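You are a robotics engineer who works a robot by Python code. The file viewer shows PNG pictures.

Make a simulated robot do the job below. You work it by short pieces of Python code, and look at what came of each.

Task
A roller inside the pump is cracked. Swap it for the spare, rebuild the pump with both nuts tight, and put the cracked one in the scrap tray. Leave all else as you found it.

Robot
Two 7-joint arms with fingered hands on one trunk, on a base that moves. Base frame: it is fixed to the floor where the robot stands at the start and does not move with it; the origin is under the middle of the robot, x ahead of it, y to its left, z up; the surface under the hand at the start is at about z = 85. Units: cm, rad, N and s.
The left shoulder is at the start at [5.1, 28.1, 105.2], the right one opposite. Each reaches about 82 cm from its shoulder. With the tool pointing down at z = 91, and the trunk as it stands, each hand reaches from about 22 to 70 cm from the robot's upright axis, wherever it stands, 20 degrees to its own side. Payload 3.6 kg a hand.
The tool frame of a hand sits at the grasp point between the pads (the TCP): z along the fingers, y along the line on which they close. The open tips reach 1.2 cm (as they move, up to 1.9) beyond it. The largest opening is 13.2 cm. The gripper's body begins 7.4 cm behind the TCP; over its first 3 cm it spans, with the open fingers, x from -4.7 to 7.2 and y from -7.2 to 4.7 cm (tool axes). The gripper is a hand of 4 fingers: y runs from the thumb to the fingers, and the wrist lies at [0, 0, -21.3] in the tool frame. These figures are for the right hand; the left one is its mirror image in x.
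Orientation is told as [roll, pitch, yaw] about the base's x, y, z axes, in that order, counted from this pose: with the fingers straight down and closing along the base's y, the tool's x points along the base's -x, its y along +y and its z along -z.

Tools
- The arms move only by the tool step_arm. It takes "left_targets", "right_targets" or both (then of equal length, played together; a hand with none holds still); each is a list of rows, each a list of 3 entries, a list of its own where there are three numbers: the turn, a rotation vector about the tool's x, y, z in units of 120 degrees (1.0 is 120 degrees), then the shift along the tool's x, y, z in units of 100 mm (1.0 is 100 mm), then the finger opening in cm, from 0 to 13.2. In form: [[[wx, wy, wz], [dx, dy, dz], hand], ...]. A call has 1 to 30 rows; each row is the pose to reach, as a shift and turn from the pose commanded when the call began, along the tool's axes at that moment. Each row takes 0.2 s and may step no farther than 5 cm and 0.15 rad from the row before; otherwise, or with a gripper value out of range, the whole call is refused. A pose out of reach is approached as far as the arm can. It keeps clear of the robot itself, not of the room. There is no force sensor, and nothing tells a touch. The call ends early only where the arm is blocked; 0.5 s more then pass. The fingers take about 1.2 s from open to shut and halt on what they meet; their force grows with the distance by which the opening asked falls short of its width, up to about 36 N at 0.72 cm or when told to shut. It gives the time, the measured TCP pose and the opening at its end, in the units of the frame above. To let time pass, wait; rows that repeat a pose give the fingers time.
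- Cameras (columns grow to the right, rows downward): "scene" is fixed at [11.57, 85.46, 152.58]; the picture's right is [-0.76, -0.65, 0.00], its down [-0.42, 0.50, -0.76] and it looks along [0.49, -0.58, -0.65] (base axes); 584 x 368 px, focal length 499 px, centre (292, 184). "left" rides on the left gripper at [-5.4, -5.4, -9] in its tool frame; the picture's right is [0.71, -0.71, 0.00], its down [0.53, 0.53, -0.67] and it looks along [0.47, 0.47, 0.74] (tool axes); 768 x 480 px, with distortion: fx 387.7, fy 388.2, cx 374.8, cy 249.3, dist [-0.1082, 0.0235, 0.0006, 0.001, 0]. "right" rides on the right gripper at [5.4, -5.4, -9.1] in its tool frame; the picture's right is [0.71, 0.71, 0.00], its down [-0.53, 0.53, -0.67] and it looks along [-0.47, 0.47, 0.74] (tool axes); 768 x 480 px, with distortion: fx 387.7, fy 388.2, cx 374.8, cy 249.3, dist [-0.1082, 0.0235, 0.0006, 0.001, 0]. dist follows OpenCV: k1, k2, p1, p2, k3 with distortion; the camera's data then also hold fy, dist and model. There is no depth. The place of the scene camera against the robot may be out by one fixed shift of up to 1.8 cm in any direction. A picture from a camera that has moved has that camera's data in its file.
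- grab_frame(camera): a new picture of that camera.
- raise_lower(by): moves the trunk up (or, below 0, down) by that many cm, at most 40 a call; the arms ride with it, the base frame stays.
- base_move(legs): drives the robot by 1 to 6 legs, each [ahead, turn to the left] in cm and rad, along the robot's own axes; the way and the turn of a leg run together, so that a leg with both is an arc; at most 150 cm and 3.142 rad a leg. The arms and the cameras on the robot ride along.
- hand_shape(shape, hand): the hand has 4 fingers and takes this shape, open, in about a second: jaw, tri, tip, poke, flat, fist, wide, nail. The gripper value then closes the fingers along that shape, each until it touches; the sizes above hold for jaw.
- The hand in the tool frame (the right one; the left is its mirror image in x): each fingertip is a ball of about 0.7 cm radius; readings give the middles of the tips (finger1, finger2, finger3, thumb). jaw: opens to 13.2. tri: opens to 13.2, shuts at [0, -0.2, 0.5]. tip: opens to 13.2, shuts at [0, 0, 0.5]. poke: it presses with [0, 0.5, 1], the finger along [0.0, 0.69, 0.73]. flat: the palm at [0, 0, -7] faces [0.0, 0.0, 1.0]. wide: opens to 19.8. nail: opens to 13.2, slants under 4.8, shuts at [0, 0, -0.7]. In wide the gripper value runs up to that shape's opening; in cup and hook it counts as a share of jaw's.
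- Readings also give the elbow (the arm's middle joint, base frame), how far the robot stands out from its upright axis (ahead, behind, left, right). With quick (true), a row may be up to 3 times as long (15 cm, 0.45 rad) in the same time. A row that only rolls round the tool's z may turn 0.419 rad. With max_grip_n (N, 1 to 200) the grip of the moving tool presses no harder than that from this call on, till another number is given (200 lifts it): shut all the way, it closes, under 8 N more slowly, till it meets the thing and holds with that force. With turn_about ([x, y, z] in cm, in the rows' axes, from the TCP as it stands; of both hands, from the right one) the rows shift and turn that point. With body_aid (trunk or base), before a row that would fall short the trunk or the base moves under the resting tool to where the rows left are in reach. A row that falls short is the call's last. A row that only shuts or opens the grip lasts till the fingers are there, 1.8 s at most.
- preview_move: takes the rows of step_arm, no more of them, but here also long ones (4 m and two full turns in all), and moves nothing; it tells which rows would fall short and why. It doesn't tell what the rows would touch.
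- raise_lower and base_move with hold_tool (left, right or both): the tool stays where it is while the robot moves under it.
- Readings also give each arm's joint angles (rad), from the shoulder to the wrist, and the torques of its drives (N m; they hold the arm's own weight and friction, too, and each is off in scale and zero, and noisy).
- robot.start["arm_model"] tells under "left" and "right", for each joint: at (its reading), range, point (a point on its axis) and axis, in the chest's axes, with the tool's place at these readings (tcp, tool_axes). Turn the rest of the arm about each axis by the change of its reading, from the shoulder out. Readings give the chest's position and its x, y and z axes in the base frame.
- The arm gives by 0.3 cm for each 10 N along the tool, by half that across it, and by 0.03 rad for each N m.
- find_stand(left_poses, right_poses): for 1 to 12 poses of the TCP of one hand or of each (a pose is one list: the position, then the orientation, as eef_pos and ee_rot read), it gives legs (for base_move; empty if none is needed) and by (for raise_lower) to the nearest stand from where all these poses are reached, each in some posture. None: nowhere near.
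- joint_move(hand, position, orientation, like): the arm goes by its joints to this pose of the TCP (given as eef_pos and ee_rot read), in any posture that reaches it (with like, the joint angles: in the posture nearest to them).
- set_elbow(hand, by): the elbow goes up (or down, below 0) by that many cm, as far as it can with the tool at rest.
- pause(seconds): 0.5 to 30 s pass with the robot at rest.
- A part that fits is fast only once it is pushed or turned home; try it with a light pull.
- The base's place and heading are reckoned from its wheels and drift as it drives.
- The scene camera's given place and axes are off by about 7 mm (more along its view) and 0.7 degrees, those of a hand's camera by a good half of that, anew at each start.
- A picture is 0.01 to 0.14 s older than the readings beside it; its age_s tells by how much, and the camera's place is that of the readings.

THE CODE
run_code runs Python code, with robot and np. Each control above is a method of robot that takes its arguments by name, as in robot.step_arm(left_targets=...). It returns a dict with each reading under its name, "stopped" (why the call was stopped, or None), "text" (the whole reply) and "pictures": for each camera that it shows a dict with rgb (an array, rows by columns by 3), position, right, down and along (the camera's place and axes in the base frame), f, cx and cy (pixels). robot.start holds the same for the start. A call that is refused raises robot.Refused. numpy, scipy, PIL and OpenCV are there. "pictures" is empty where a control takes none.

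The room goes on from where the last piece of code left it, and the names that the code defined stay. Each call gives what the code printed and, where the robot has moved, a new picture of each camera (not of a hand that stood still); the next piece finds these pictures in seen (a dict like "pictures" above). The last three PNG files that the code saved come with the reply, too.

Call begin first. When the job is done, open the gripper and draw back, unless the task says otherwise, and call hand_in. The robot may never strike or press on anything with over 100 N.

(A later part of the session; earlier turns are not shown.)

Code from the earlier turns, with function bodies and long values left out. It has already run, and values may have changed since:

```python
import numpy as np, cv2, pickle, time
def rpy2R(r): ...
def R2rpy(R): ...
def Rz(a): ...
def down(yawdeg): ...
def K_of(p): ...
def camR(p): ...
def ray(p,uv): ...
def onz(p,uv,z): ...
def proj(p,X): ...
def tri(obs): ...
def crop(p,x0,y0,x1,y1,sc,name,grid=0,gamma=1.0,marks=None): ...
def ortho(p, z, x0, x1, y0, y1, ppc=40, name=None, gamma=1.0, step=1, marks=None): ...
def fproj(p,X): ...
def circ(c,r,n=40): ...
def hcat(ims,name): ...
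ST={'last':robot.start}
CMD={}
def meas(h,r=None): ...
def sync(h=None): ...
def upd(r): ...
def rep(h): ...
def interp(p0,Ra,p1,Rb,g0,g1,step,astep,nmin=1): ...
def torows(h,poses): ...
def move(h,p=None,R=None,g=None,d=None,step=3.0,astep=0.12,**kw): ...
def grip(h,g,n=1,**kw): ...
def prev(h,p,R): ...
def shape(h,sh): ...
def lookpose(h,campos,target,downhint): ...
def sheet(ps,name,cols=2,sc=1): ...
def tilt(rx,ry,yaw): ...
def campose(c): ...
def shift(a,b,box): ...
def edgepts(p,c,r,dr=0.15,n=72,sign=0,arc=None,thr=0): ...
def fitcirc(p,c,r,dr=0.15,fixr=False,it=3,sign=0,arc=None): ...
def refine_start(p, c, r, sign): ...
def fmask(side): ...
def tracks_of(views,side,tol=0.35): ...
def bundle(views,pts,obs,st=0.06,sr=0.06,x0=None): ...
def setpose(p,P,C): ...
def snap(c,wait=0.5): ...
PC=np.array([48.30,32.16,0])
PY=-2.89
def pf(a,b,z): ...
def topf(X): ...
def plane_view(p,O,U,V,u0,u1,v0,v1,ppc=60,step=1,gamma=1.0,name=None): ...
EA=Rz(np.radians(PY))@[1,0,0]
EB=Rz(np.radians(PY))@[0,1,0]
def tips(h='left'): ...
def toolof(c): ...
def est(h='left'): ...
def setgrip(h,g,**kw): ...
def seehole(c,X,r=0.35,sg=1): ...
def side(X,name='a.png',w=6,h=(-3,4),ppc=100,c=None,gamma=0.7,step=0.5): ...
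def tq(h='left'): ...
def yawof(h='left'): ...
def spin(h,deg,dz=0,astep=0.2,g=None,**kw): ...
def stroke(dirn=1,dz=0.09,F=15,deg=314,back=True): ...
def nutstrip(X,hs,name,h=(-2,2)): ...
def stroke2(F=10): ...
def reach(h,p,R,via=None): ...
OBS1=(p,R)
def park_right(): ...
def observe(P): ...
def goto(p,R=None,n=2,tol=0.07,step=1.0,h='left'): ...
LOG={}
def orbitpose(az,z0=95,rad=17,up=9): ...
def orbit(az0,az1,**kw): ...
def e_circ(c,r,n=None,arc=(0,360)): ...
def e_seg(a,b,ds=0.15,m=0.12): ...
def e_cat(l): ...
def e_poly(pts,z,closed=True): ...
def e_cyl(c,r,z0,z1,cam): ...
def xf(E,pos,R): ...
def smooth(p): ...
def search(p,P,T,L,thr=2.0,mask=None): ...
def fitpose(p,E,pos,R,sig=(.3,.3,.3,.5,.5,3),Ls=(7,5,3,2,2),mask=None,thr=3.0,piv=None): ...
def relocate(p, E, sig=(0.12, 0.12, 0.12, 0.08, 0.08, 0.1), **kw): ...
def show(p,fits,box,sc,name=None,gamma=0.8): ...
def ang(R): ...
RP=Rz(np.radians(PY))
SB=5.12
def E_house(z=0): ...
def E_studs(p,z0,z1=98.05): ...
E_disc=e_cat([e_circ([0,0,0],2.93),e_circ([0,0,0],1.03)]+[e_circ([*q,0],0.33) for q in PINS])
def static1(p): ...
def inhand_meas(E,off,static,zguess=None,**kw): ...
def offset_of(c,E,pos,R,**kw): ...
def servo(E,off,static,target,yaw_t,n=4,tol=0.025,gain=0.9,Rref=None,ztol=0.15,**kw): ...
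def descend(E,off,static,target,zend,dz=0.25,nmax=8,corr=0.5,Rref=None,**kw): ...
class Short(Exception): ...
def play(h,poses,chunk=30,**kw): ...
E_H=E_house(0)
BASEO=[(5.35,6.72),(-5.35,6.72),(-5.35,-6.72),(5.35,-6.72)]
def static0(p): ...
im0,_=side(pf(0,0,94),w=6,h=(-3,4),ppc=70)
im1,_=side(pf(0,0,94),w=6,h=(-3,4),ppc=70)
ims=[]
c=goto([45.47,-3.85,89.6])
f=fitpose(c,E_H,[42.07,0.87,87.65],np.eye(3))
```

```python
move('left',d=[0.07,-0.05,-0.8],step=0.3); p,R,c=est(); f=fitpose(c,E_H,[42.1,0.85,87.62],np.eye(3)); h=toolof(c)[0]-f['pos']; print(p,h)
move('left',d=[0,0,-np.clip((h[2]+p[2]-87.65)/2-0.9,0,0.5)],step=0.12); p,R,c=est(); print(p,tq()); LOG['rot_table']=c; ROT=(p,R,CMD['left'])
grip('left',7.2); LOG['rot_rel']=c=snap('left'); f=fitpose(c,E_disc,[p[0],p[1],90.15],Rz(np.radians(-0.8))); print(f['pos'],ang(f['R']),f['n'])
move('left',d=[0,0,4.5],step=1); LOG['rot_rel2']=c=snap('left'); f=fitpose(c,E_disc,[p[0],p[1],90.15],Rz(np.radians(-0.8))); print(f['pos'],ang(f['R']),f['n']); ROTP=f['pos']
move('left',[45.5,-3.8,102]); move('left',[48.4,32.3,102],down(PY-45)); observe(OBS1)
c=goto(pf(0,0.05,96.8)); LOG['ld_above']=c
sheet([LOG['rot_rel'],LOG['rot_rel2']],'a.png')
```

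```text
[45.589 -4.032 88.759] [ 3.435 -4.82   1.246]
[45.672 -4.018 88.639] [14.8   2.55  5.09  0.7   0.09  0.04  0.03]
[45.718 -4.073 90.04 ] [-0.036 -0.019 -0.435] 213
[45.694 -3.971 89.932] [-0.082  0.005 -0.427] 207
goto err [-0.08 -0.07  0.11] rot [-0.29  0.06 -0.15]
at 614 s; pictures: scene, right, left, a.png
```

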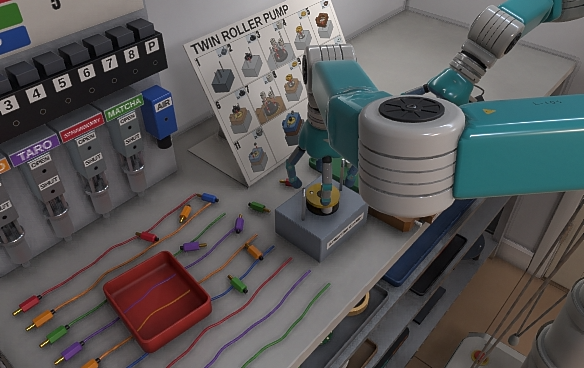

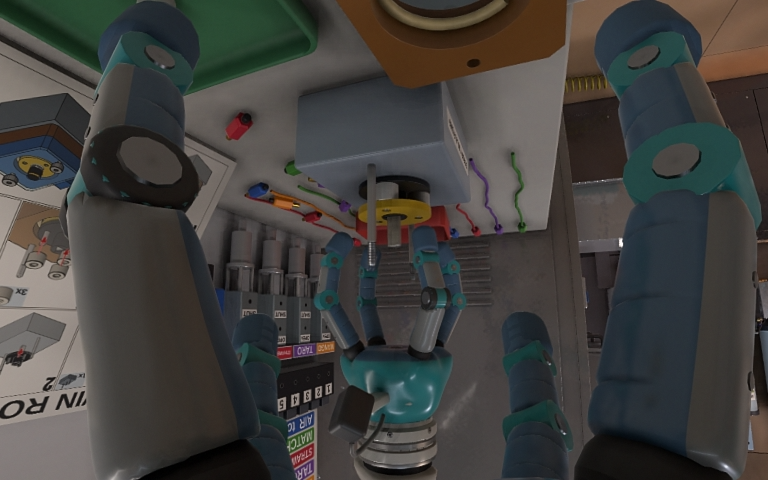

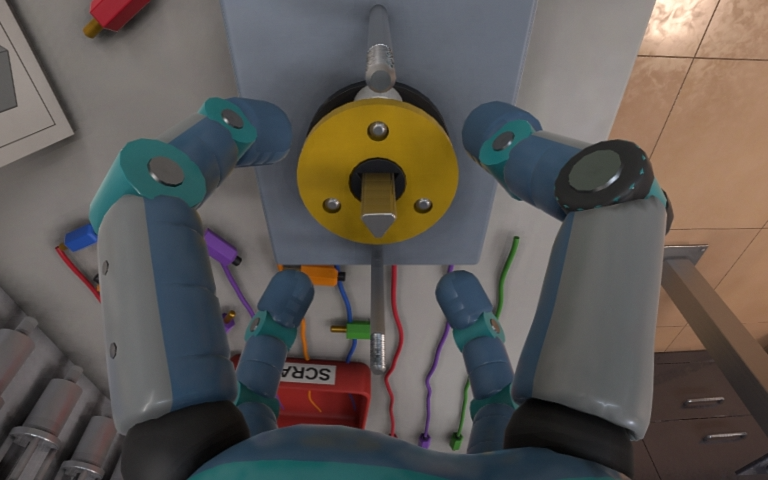

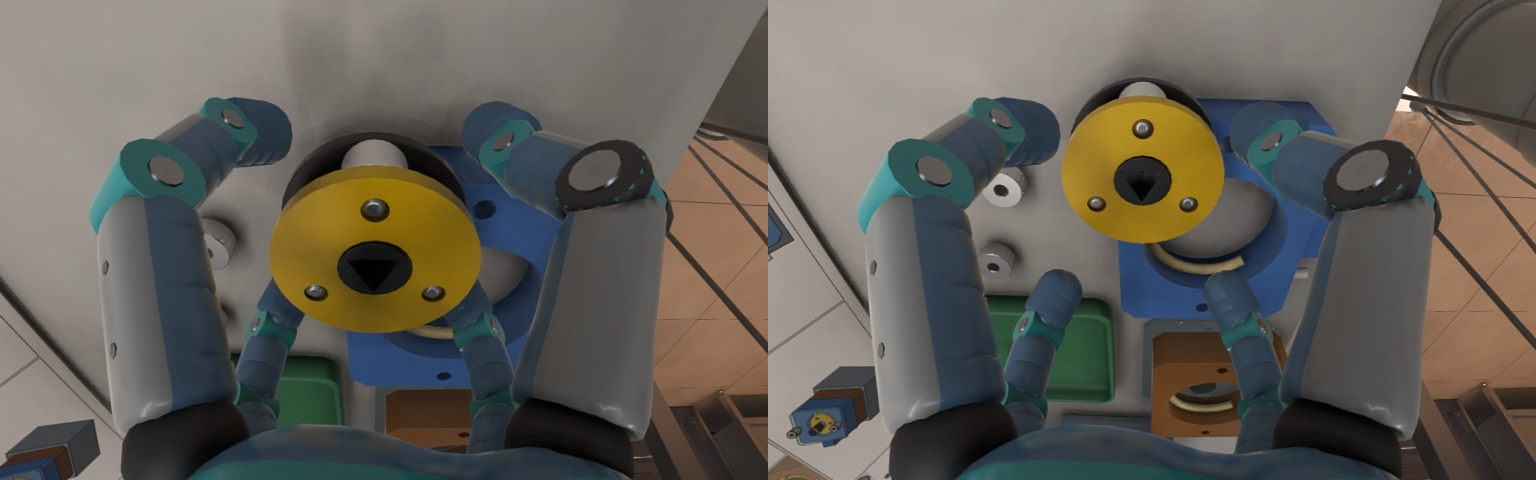

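```python
def static0(p): return e_cat([xf(e_poly(BASEO,90.92),PC,RP),E_studs(p,91.1),xf(e_circ([0,0,91.0],2.93,arc=(-150,-30),n=90),PC,RP),xf(e_circ([0,-SB,91.0],0.3,arc=(-170,-10),n=16),PC,RP)])
def fit_ms(c,E,pos,R,dzs=(0,-.2,.2),**kw):
    fs=[fitpose(c,E,np.array(pos)+[0,0,dz],R,**kw) for dz in dzs]; return max(fs,key=lambda f:f['n'])
def relocate(p,E,sig=(.1,.1,.1,.08,.08,.1),starts=((0,0,0),(0,0,.12),(0,0,-.12)),**kw):
    fs=[]
    for s_ in starts:
        f=fitpose(p,E,np.array(s_,float),np.eye(3),sig=sig,piv=p['position']+np.array(s_),Ls=(4,3,2,2),**kw); f['x'][:3]+=s_; fs.append(f)
    f=max(fs,key=lambda f:f['n']); q=dict(p);Q=f['Q']
    setpose(q,p['position']-Q.T@f['x'][:3],Q.T@camR(p));q['fit']=f;return q
c=goto(pf(0,0.03,93.9)); LOG['ld_pre']=c
ims=[]
for k in ('ld_above','ld_pre'):
    c=LOG[k]; q=relocate(c,static0(c)); f=fit_ms(q,E_disc,pf(0,0,93.45),RP); print(q['fit']['x'],q['fit']['n'],topf(f['pos']),ang(RP.T@f['R']),f['n'])
    ims.append(show(q,[q['fit'],f],(200,0,560,430),2.4))
hcat(ims,'b.png'); _,cr=side(pf(0,0,93.5),w=7,h=(-3,4))
```

```text
goto err [ 0.04 -0.01  0.03] rot [-0.29  0.06 -0.04]
[-0.04   0.093 -0.139  0.115  0.044  0.072] 417 [ 0.02  -0.051 93.736] [-0.354 -0.054 -0.692] 210
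[ 0.042  0.136  0.094 -0.013  0.035  0.223] 429 [ 0.014 -0.007 93.532] [-0.095  0.    -0.839] 193
at 616 s; pictures: scene, left, b.png, a.png
```

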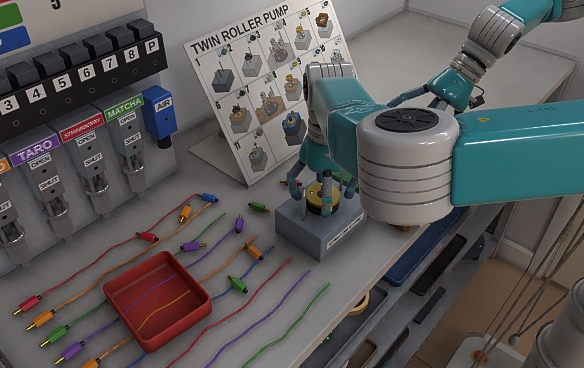

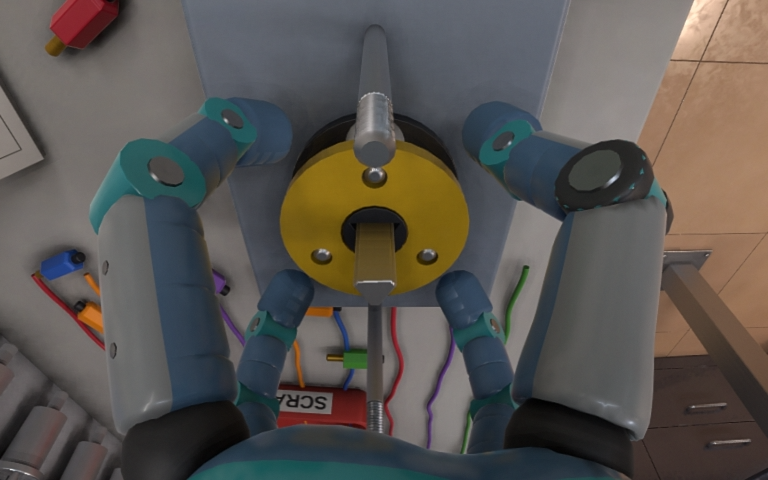

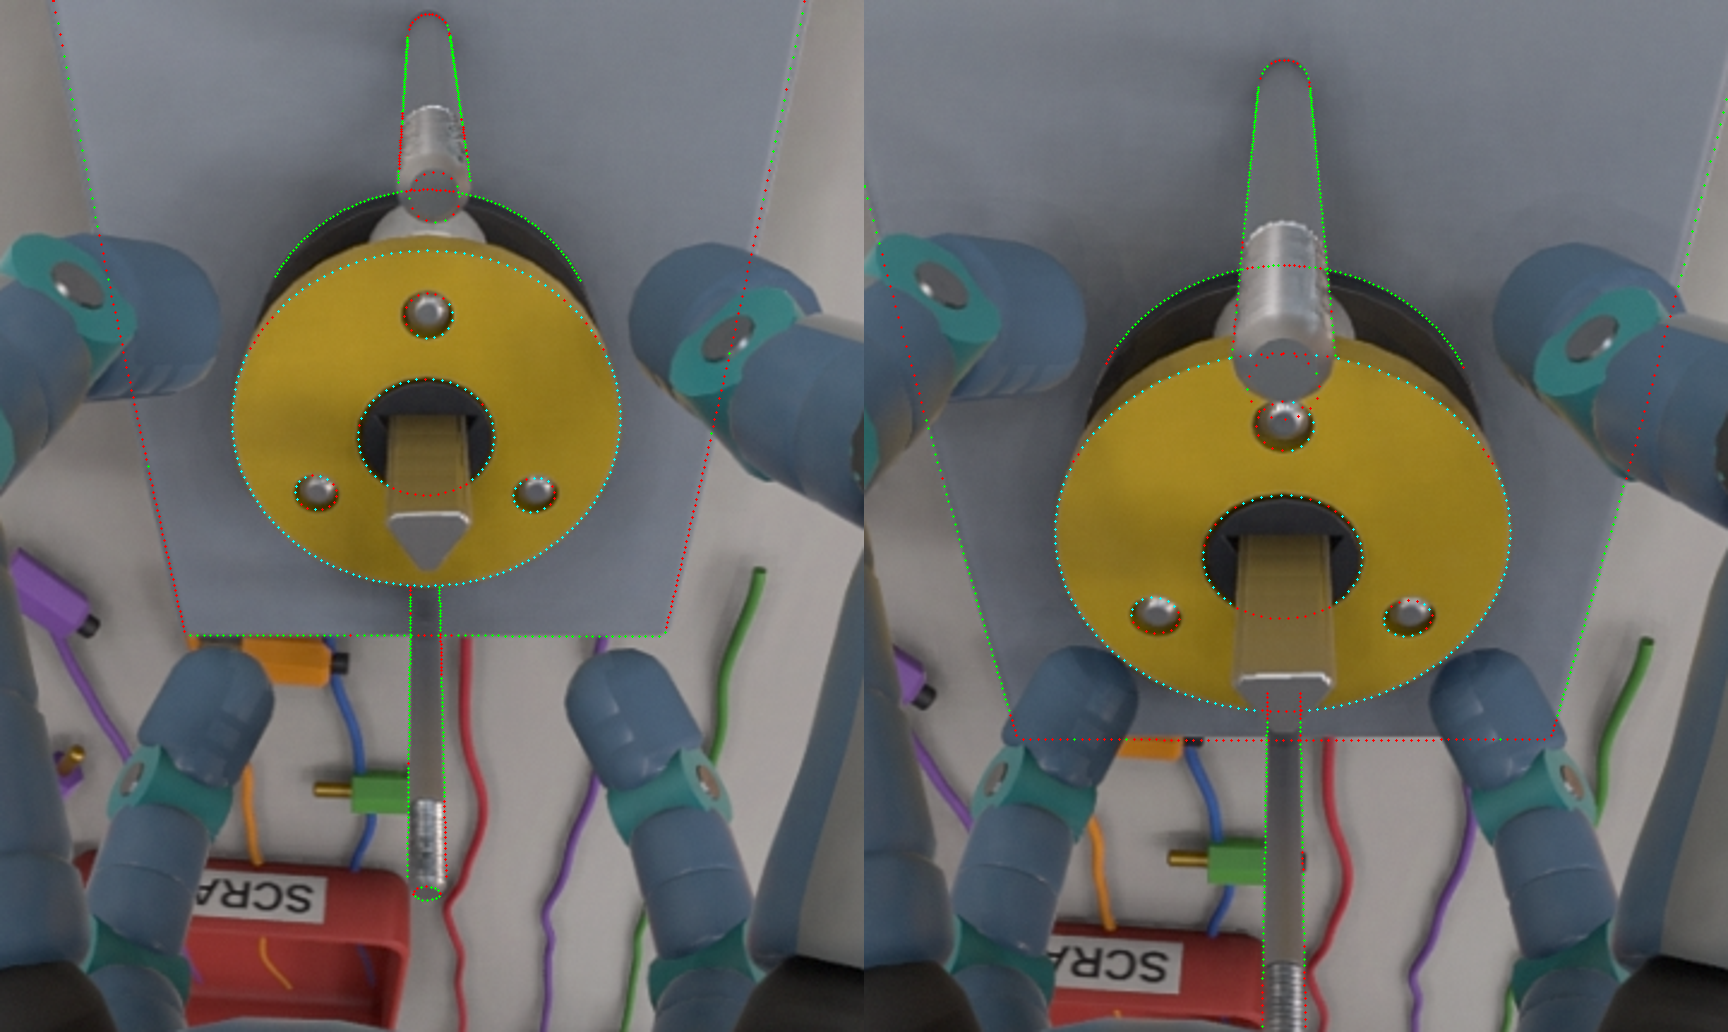

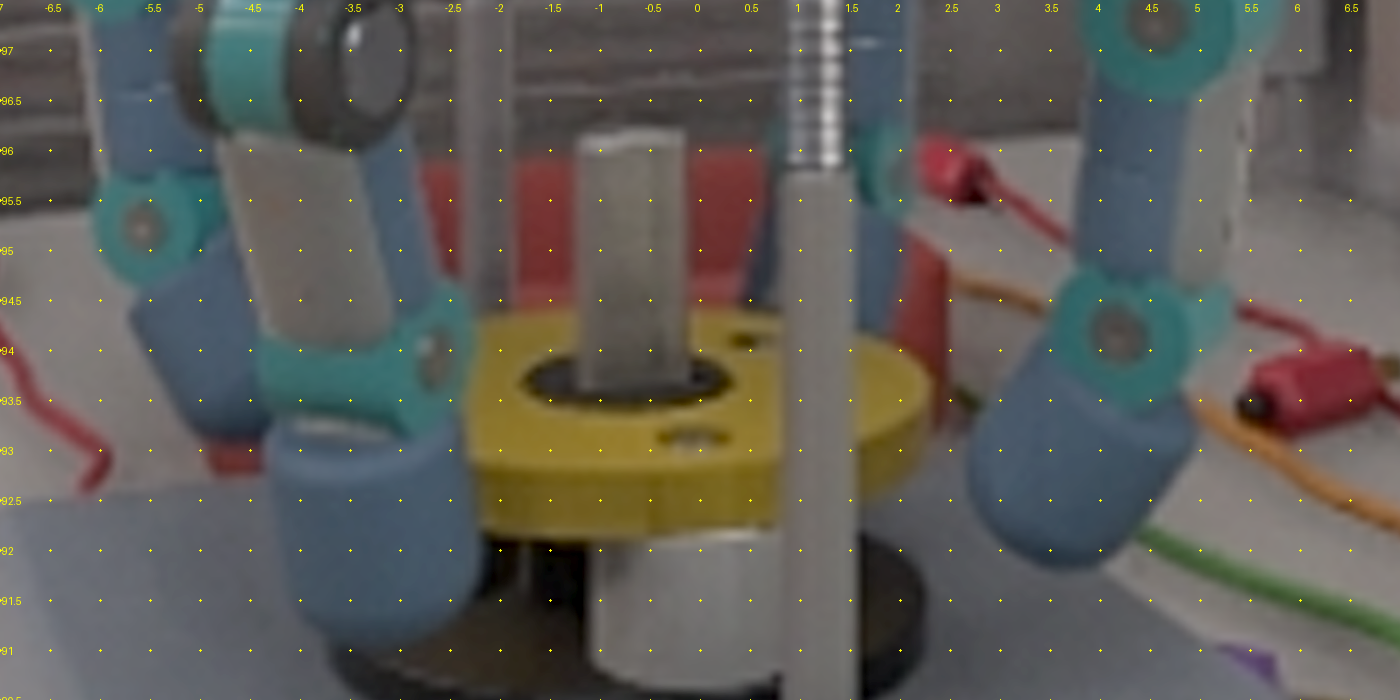

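```python
grip('left',0,max_grip_n=7); ims=[]
for k,dz in (('ld_seat',0),('ld_1',0.45),('ld_2',0.6),('ld_3',2.6)):
    if dz: move('left',d=[0,0,dz],step=0.15 if dz<1 else 0.4)
    c=LOG[k]=snap('left'); im,LOG[k+'r']=side(pf(0,0,94),w=5,h=(-3,4),ppc=60); ims.append(im)
    q=relocate(c,static0(c)); f=fit_ms(q,E_disc,toolof(c)[0]-[0,0,0.35]-q['fit']['x'][:3],RP); print(k,q['fit']['x'],q['fit']['n'],topf(f['pos']),ang(RP.T@f['R']),f['n'],ST['last']['left_width'])
sheet(ims,'a.png')
```

```text
ld_seat [ 0.025  0.157  0.101 -0.041  0.007  0.211] 438 [ 0.002 -0.074 93.536] [-0.078 -0.019 -0.724] 172 5.46
ld_1 [ 0.044  0.116  0.046 -0.017  0.002  0.224] 422 [-0.061 -0.109 94.036] [-0.075 -0.048 -0.693] 188 5.46
ld_2 [ 0.098  0.051  0.061  0.054 -0.034  0.264] 419 [ 0.001 -0.041 94.694] [-0.077  0.014  0.435] 187 5.46
ld_3 [-0.085  0.066  0.191 -0.011  0.053  0.162] 353 [-0.067  0.008 97.198] [ 0.212 -0.087 -0.705] 189 5.46
at 623 s; pictures: scene, left, a.png
```

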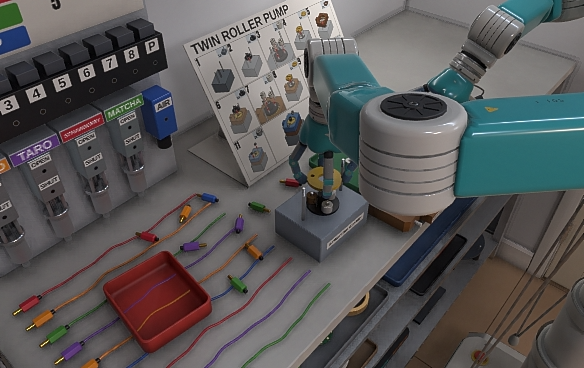

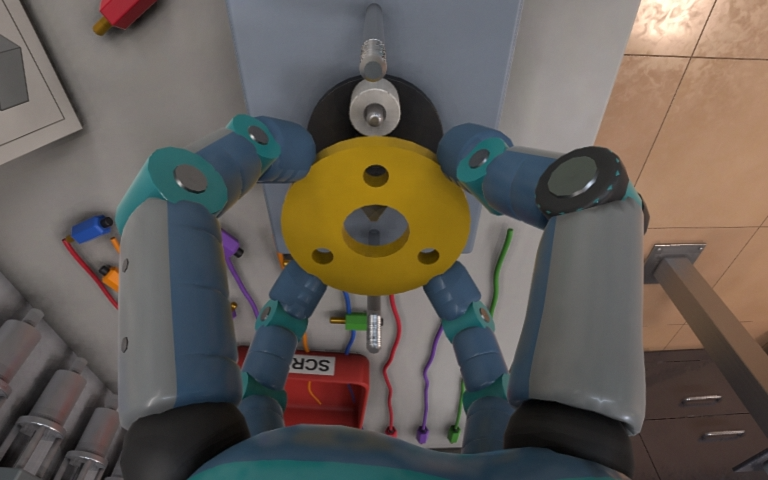

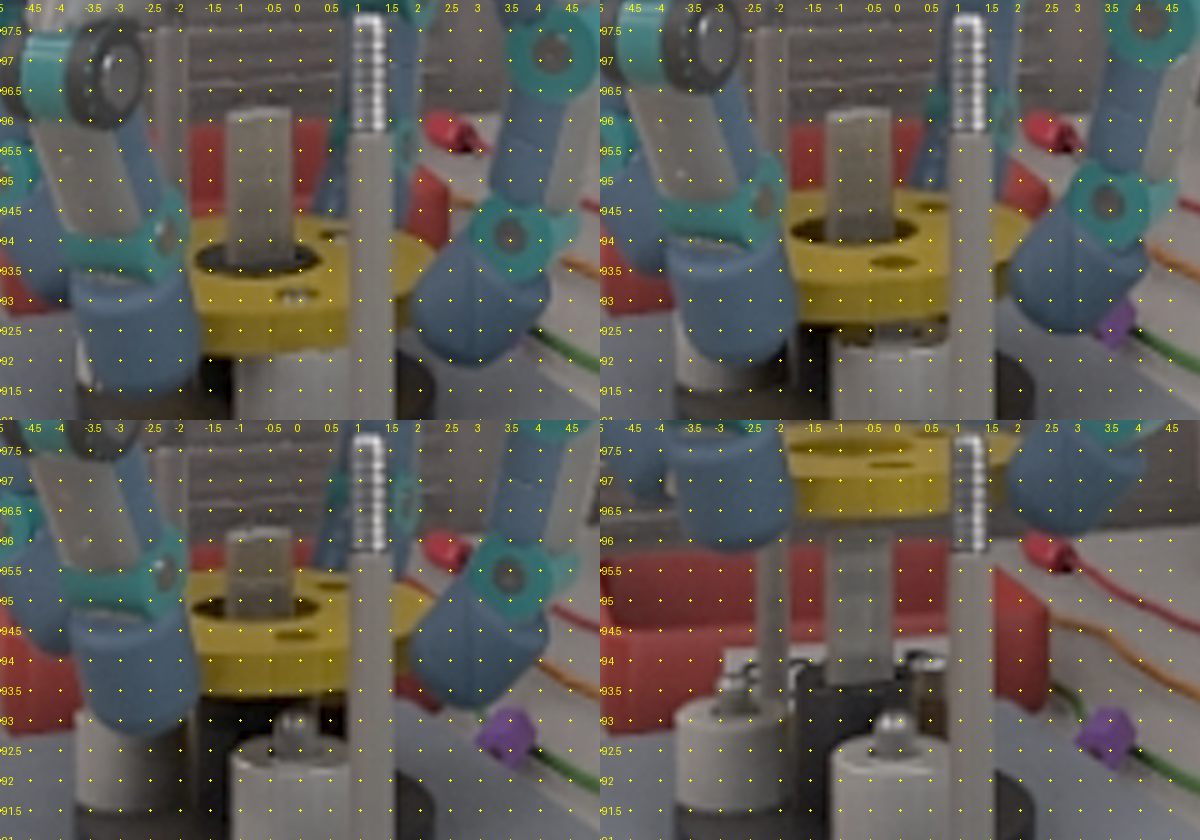

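```python
move('left',d=[0,0,4],step=1); park_right()
move('left',[45.6,5.6,101.5],down(-45)); move('left',[45.6,5.6,91],step=1.5)
c=goto([45.53,5.58,89.3]); 
f=fitpose(c,E_H,[42.1,0.85,87.6],np.eye(3)); h=toolof(c)[0]-f['pos']; print(f['pos'],f['n'],h)
show(c,[f],(0,0,768,480),1.5,'a.png')
```

```text
goto err [-0.12  0.04 -0.13] rot [ 0.06 -0.   -0.21]
[42.238  0.854 87.666] 130 [3.408 4.673 1.786]
at 637 s; pictures: scene, right, left, a.png
```

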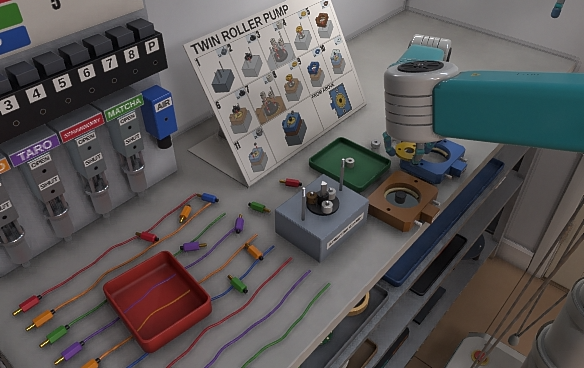

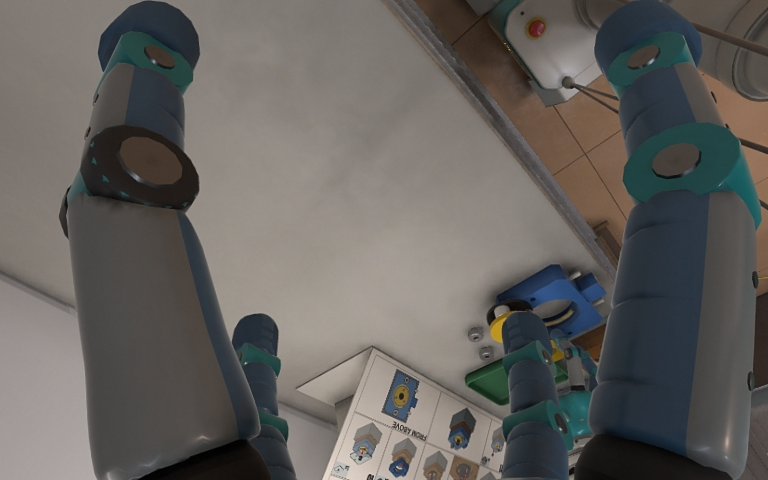

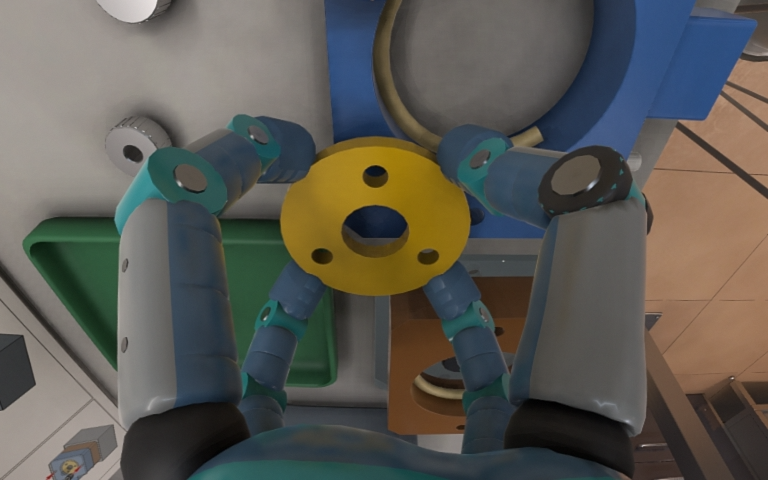

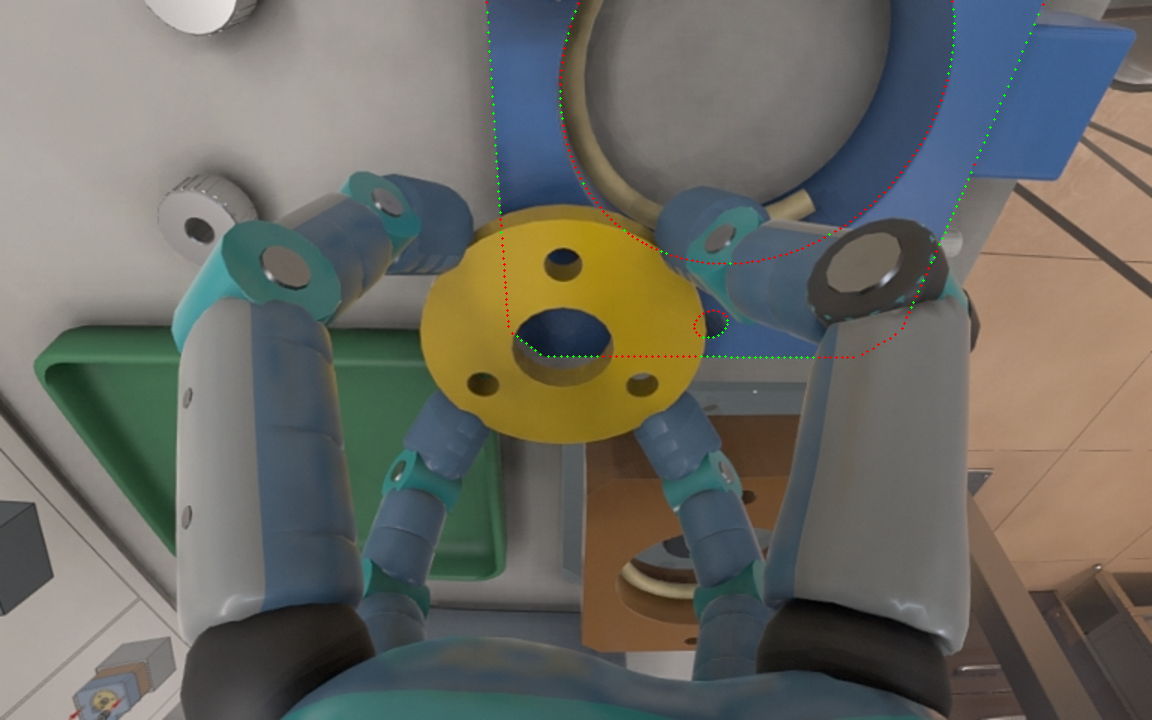

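```python
move('left',d=[0,0,-0.6],step=0.3); p,R,c=est(); f=fitpose(c,E_H,[42.1,0.85,87.62],np.eye(3)); h=toolof(c)[0]-f['pos']; print(p,h)
move('left',d=[0,0,-np.clip((h[2]+p[2]-87.58)/2-0.9,0,0.5)],step=0.12); p,R,c=est(); print(p,tq()); LD=(p,R,CMD['left'])
grip('left',7.2); LOG['ld_rel']=c=snap('left'); f=fit_ms(c,E_disc,[p[0],p[1],88.15],Rz(np.radians(-0.8))); print(f['pos'],ang(f['R']),f['n'])
move('left',d=[0,0,4.5],step=1); LOG['ld_rel2']=c=snap('left'); f=fit_ms(c,E_disc,[p[0],p[1],88.15],Rz(np.radians(-0.8))); print(f['pos'],ang(f['R']),f['n']); LDP=f['pos']
move('left',[55.0,14.0,93],down(-45)); sp1=snap('left'); move('left',R=down(45)); sp2=snap('left')
move('left',d=[0,0,9]); move('left',[48.4,32.3,101],down(PY+45)); lr1=snap('left');  move('left',R=down(PY+135)); lr2=snap('left')
hcat([plane_view(c,pf(0,0,92.95),-EB,EA,-3.5,3.5,-3.5,3.5,110,step=1) for c in (lr1,lr2)],'a.png')
hcat([ortho(c,86.7,52.5,57.5,11.5,16.5,120,step=0.5) for c in (sp1,sp2)],'b.png')
```

```text
[45.568  5.573 88.742] [3.418 4.714 1.13 ]
[45.609  5.559 88.453] [14.82  3.17  5.56  0.87  0.09  0.04  0.07]
[45.663  5.505 88.1  ] [-0.171 -0.087 -0.596] 228
[45.759  5.582 88.198] [-0.13  -0.12  -0.413] 231
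at 656 s; pictures: scene, left, a.png, b.png
```

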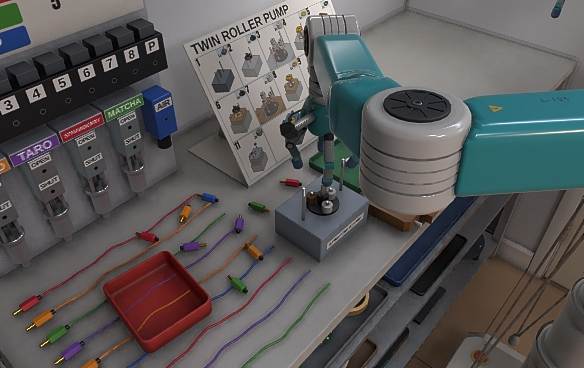

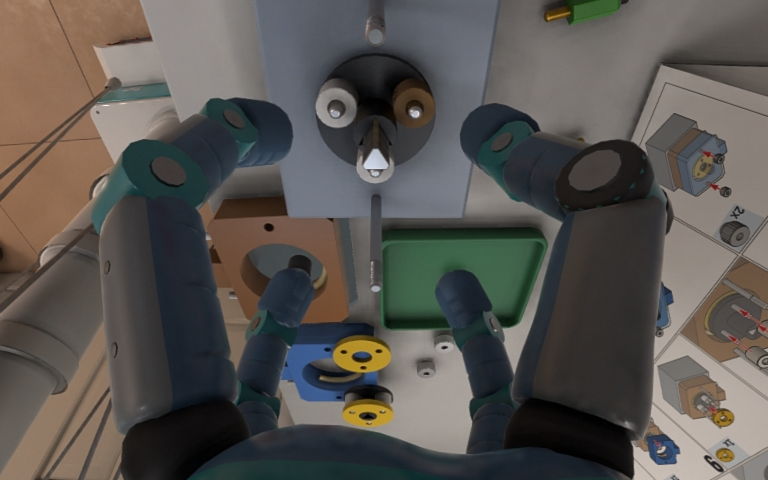

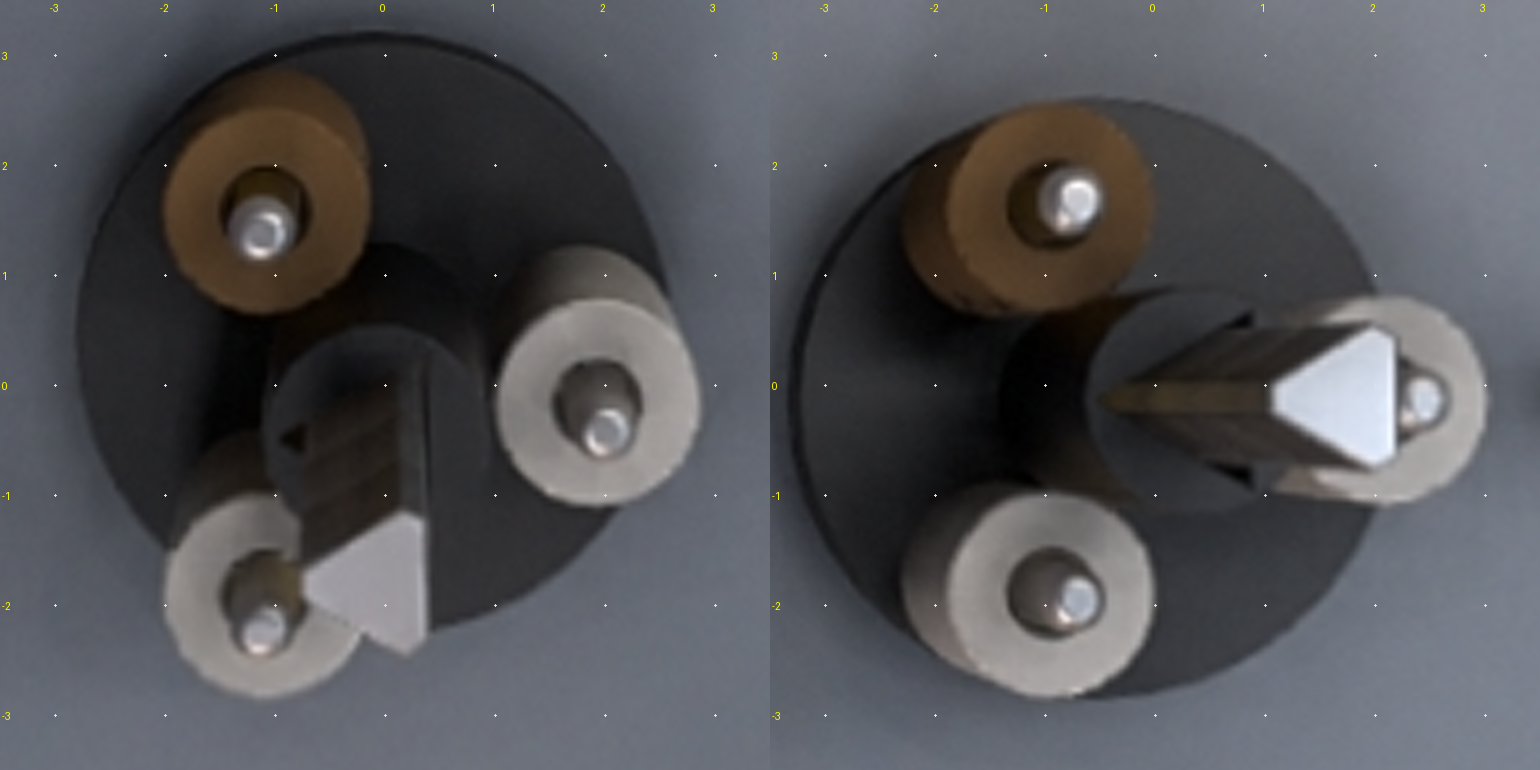

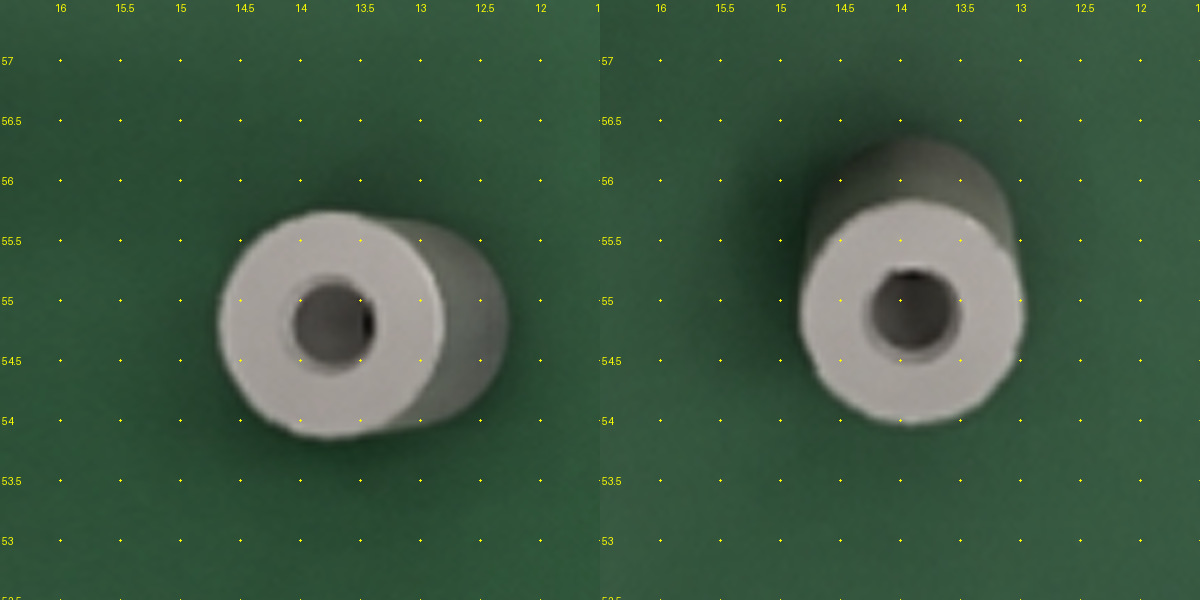

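```python
CR=pf(1.73,1.0,0)
# finger2 (+y of tool) towards direction PY+30+106 => tool yaw = that - 90
YR=PY+30+106-90
move('left',[CR[0]+0.1,CR[1]+0.1,102.5],down(YR),astep=0.15)
r=shape('left','tip'); print(r['left_width'],tips())
for g in (3.0,1.9):
    r=setgrip('left',g); print(g,r['left_width'],tips().tolist())
setgrip('left',3.0); observe(OBS1); cr=snap('right'); crop(cr['rgb'][::-1,::-1],200,0,560,330,3.5,'a.png',gamma=0.7)
```

```text
12.91 [[-9.34 -0.02 -0.8 ]
 [ 0.02  7.12  0.57]
 [ 9.26 -0.02 -0.67]
 [ 0.01 -7.14  0.64]]
3.0 3.13 [[-9.33, 0.03, -0.61], [-0.05, 2.24, 0.51], [9.18, -0.04, -0.53], [0.03, -2.26, 0.49]]
1.9 1.89 [[-9.28, -0.06, -0.62], [-0.04, 1.57, 0.52], [9.56, 0.04, -0.91], [0.01, -1.56, 0.48]]
at 671 s; pictures: scene, right, left, a.png
```

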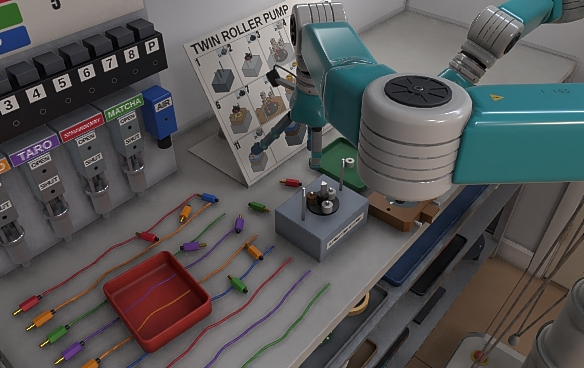

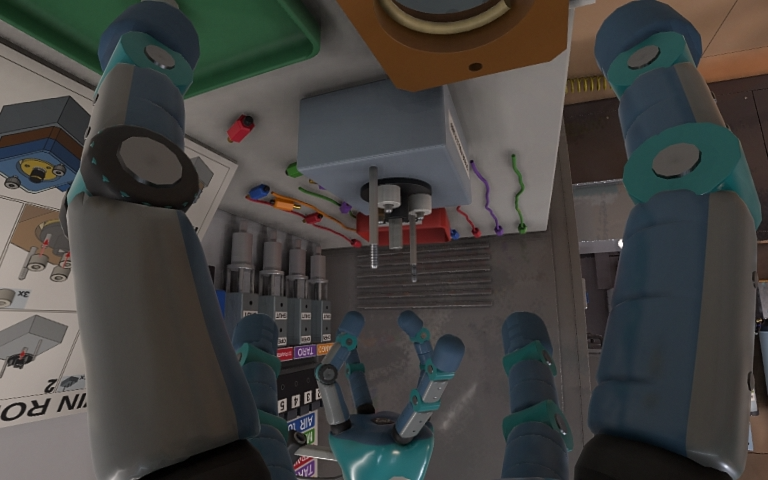

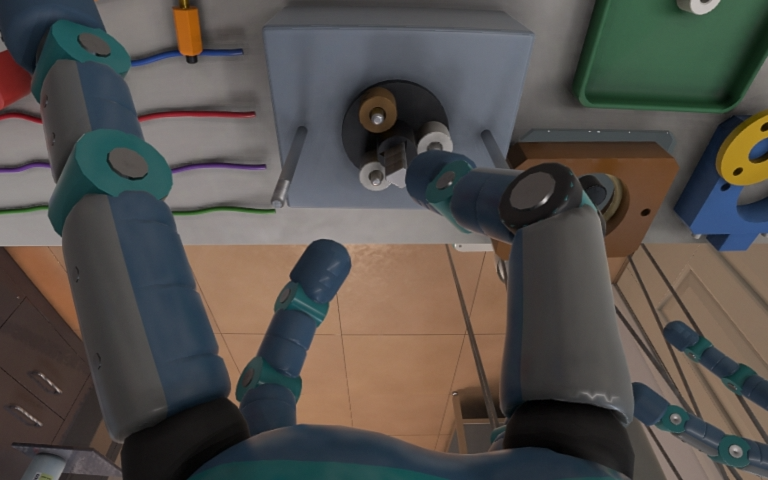

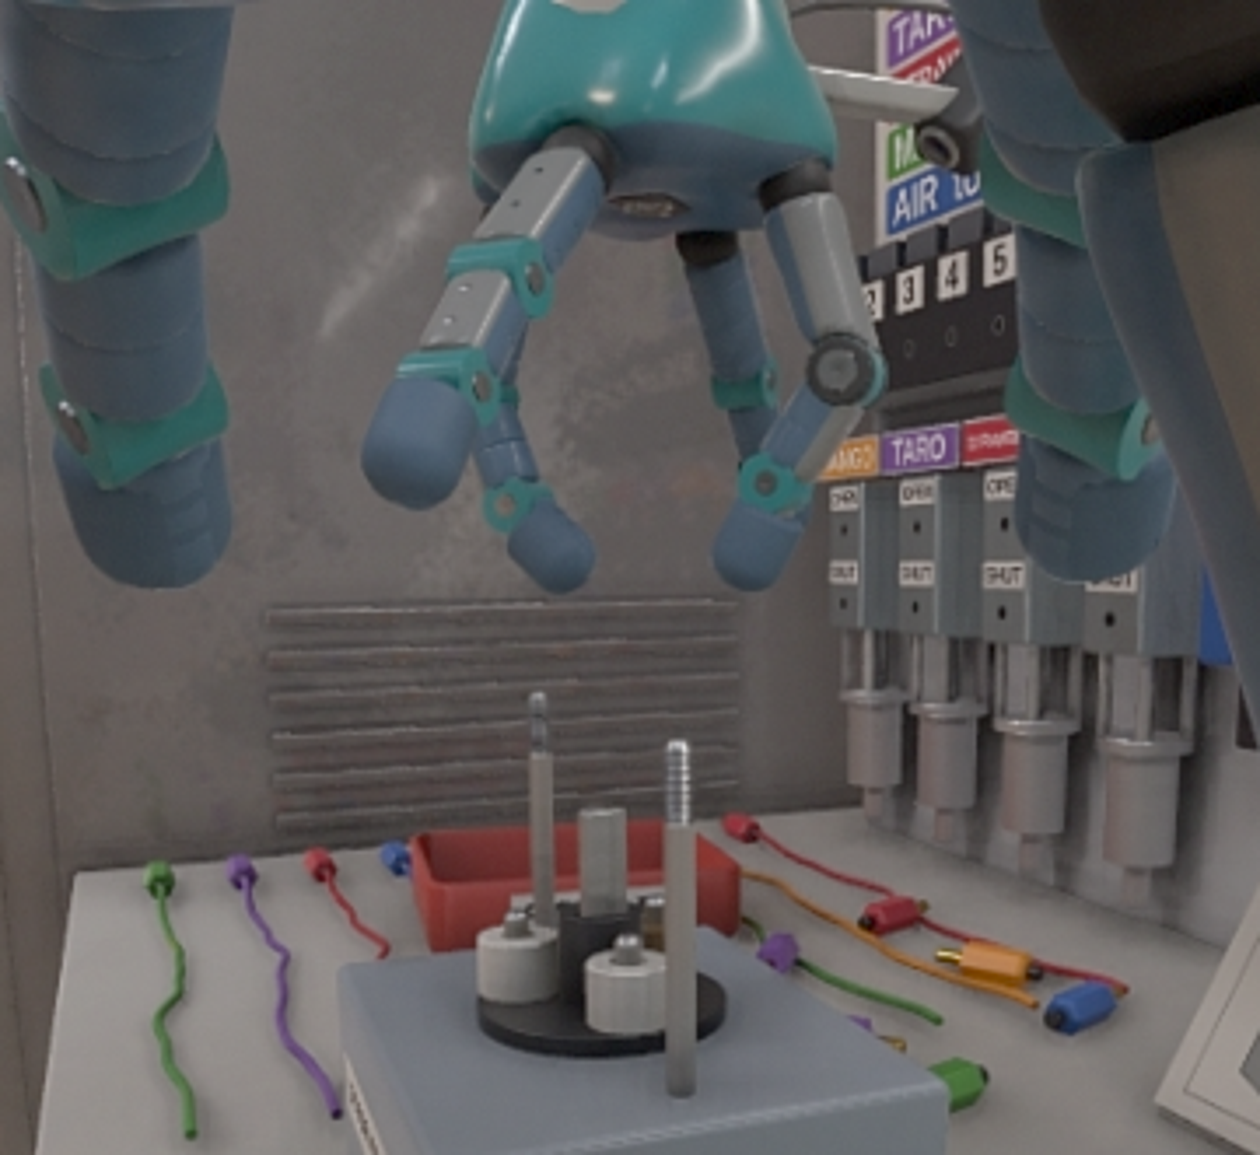

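```python
OBS3=lookpose('right',np.array([49.5,3,101.5]),[49.5,32,95.5],[0,0,1]); print(OBS3[0],reach('right',*OBS3)[1])
move('right',d=[0,-2,2]); move('right',*OBS3)
E_roll=e_cat([e_circ([0,0,0],0.94),e_circ([0,0,0],0.42)])
c=goto([CR[0],CR[1],97.5]); 
f=fitcirc(c,[CR[0],CR[1],92.95],0.94,0.25); print(f,f[0]-toolof(c)[0]); 
c=goto([CR[0],CR[1],94.8],n=1); f=fitcirc(c,[CR[0],CR[1],92.95],0.94,0.25); print(f,f[0]-toolof(c)[0]); 
side([CR[0],CR[1],94],w=7,h=(-4,6),ppc=80)
```

```text
[49.5   14.546 98.703] every row is in reach
right fingertips at the last pose, as now bent (base frame): [[44.4, 10.6, 95.4], [44.4, 18.8, 101.4], [54.6, 18.8, 101.4], [54.6, 10.5, 95.4]]
goto err [ 0.02 -0.13 -0.02] rot [ 0.16 -0.09 -0.11]
(array([50.051, 33.174, 92.95 ]), np.float64(0.9255779356223647), 0.9444444444444444) [-0.002 -0.033 -4.563]
goto err [-0.06 -0.09  0.02] rot [ 0.22 -0.09 -0.13]
(array([50.039, 33.245, 92.95 ]), np.float64(0.9365461374400198), 0.7083333333333334) [-0.091  0.019 -1.855]
at 680 s; pictures: scene, right, left, a.png
```

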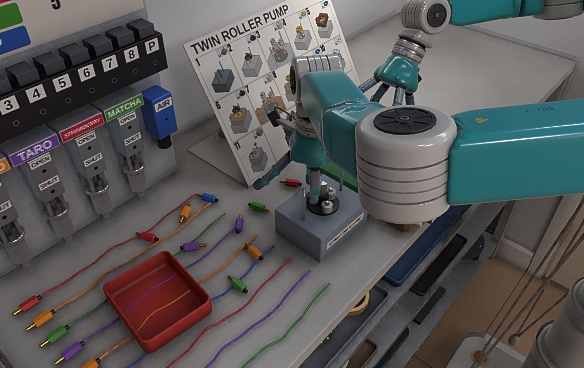

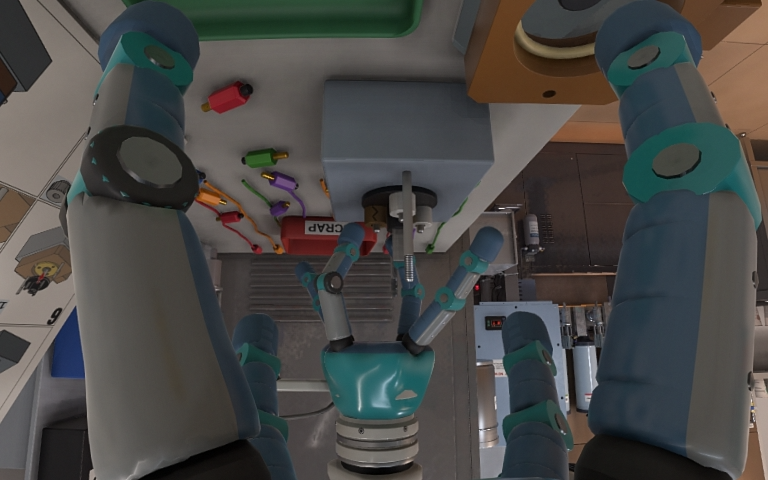

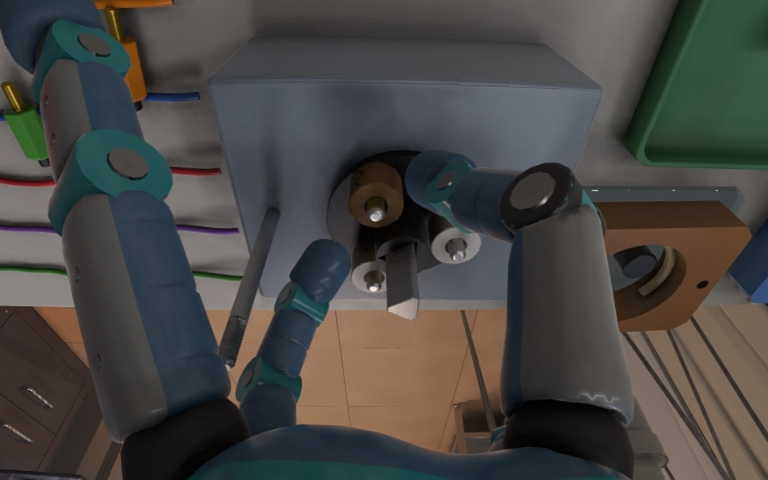

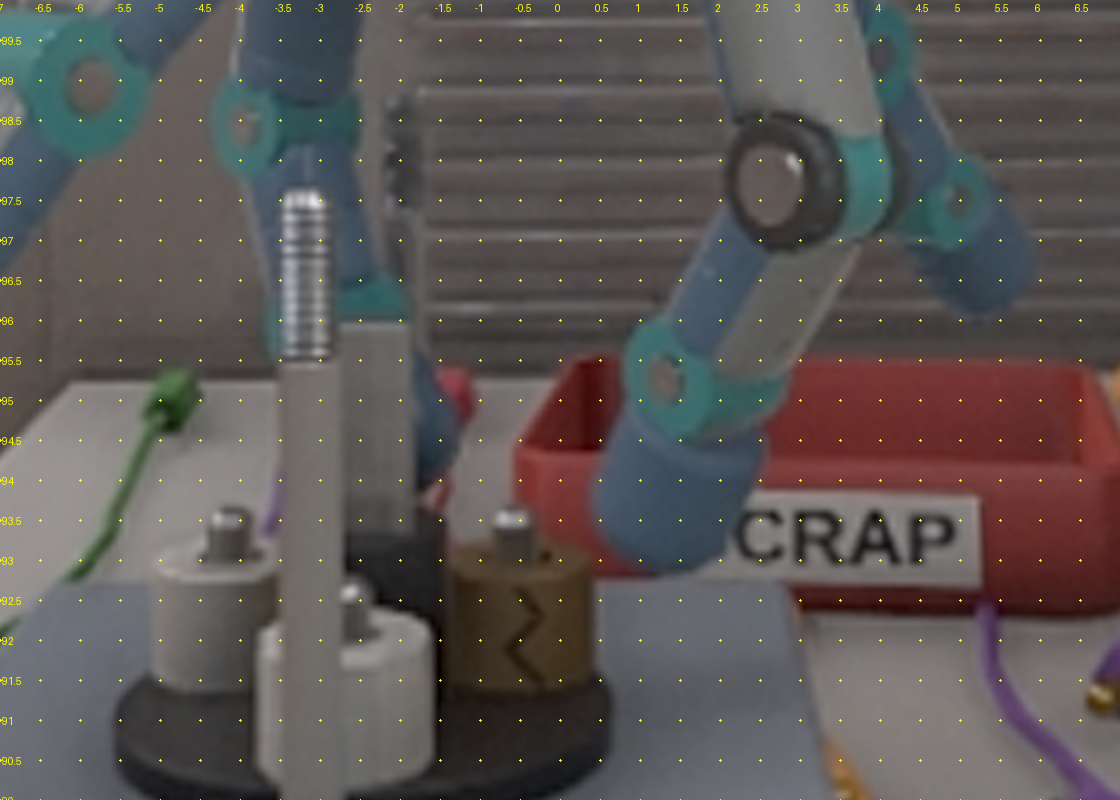

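```python
c=goto([CR[0]-0.02,CR[1]+0.08,93.05],n=2,step=0.5); f=fitcirc(c,[CR[0],CR[1],92.95],0.94,0.25); rel=f[0]-toolof(c)[0]; print(f,rel,'tool',CMD['left'][1].T@rel); LOG['cr_pre']=c
grip('left',0,max_grip_n=5); LOG['cr_seat']=snap('left'); rep('left'); print(tips()); im0,_=side([CR[0],CR[1],93],w=4,h=(-3,4),ppc=90)
move('left',d=[0,0,0.8],step=0.2); LOG['cr_1']=snap('left'); rep('left'); im1,_=side([CR[0],CR[1],93],w=4,h=(-3,4),ppc=90)
hcat([im0,im1],'a.png'); hcat([crop(LOG[k],260,120,490,340,2.6,None,gamma=0.7) for k in ('cr_pre','cr_seat','cr_1')],'b.png')
```

```text
goto err [ 0.   -0.04 -0.04] rot [ 0.15 -0.11 -0.16]
(array([50.158, 33.172, 92.95 ]), np.float64(0.9212384845777705), 0.8333333333333334) [ 0.061  0.031 -0.129] tool [-0.065 -0.019  0.129]
left t 684.7 pos [50.01, 33.23, 93.1] rpy [ 0.1 -0.2 43. ] w 1.42 q [1.115, 1.037, -1.262, 1.52, -1.684, 1.342, -0.112] | cmd [50.11 33.24 93.06]
[[-8.46 -0.05 -0.11]
 [ 0.03  1.51  0.57]
 [ 8.66 -0.02 -0.26]
 [ 0.04 -1.37  0.43]]
left t 686.3 pos [49.93, 33.08, 93.84] rpy [ 0.2 -0.2 43.1] w 1.43 q [1.122, 1.045, -1.257, 1.534, -1.679, 1.353, -0.106] | cmd [50.11 33.24 93.86]
at 686 s; pictures: scene, left, a.png, b.png
```

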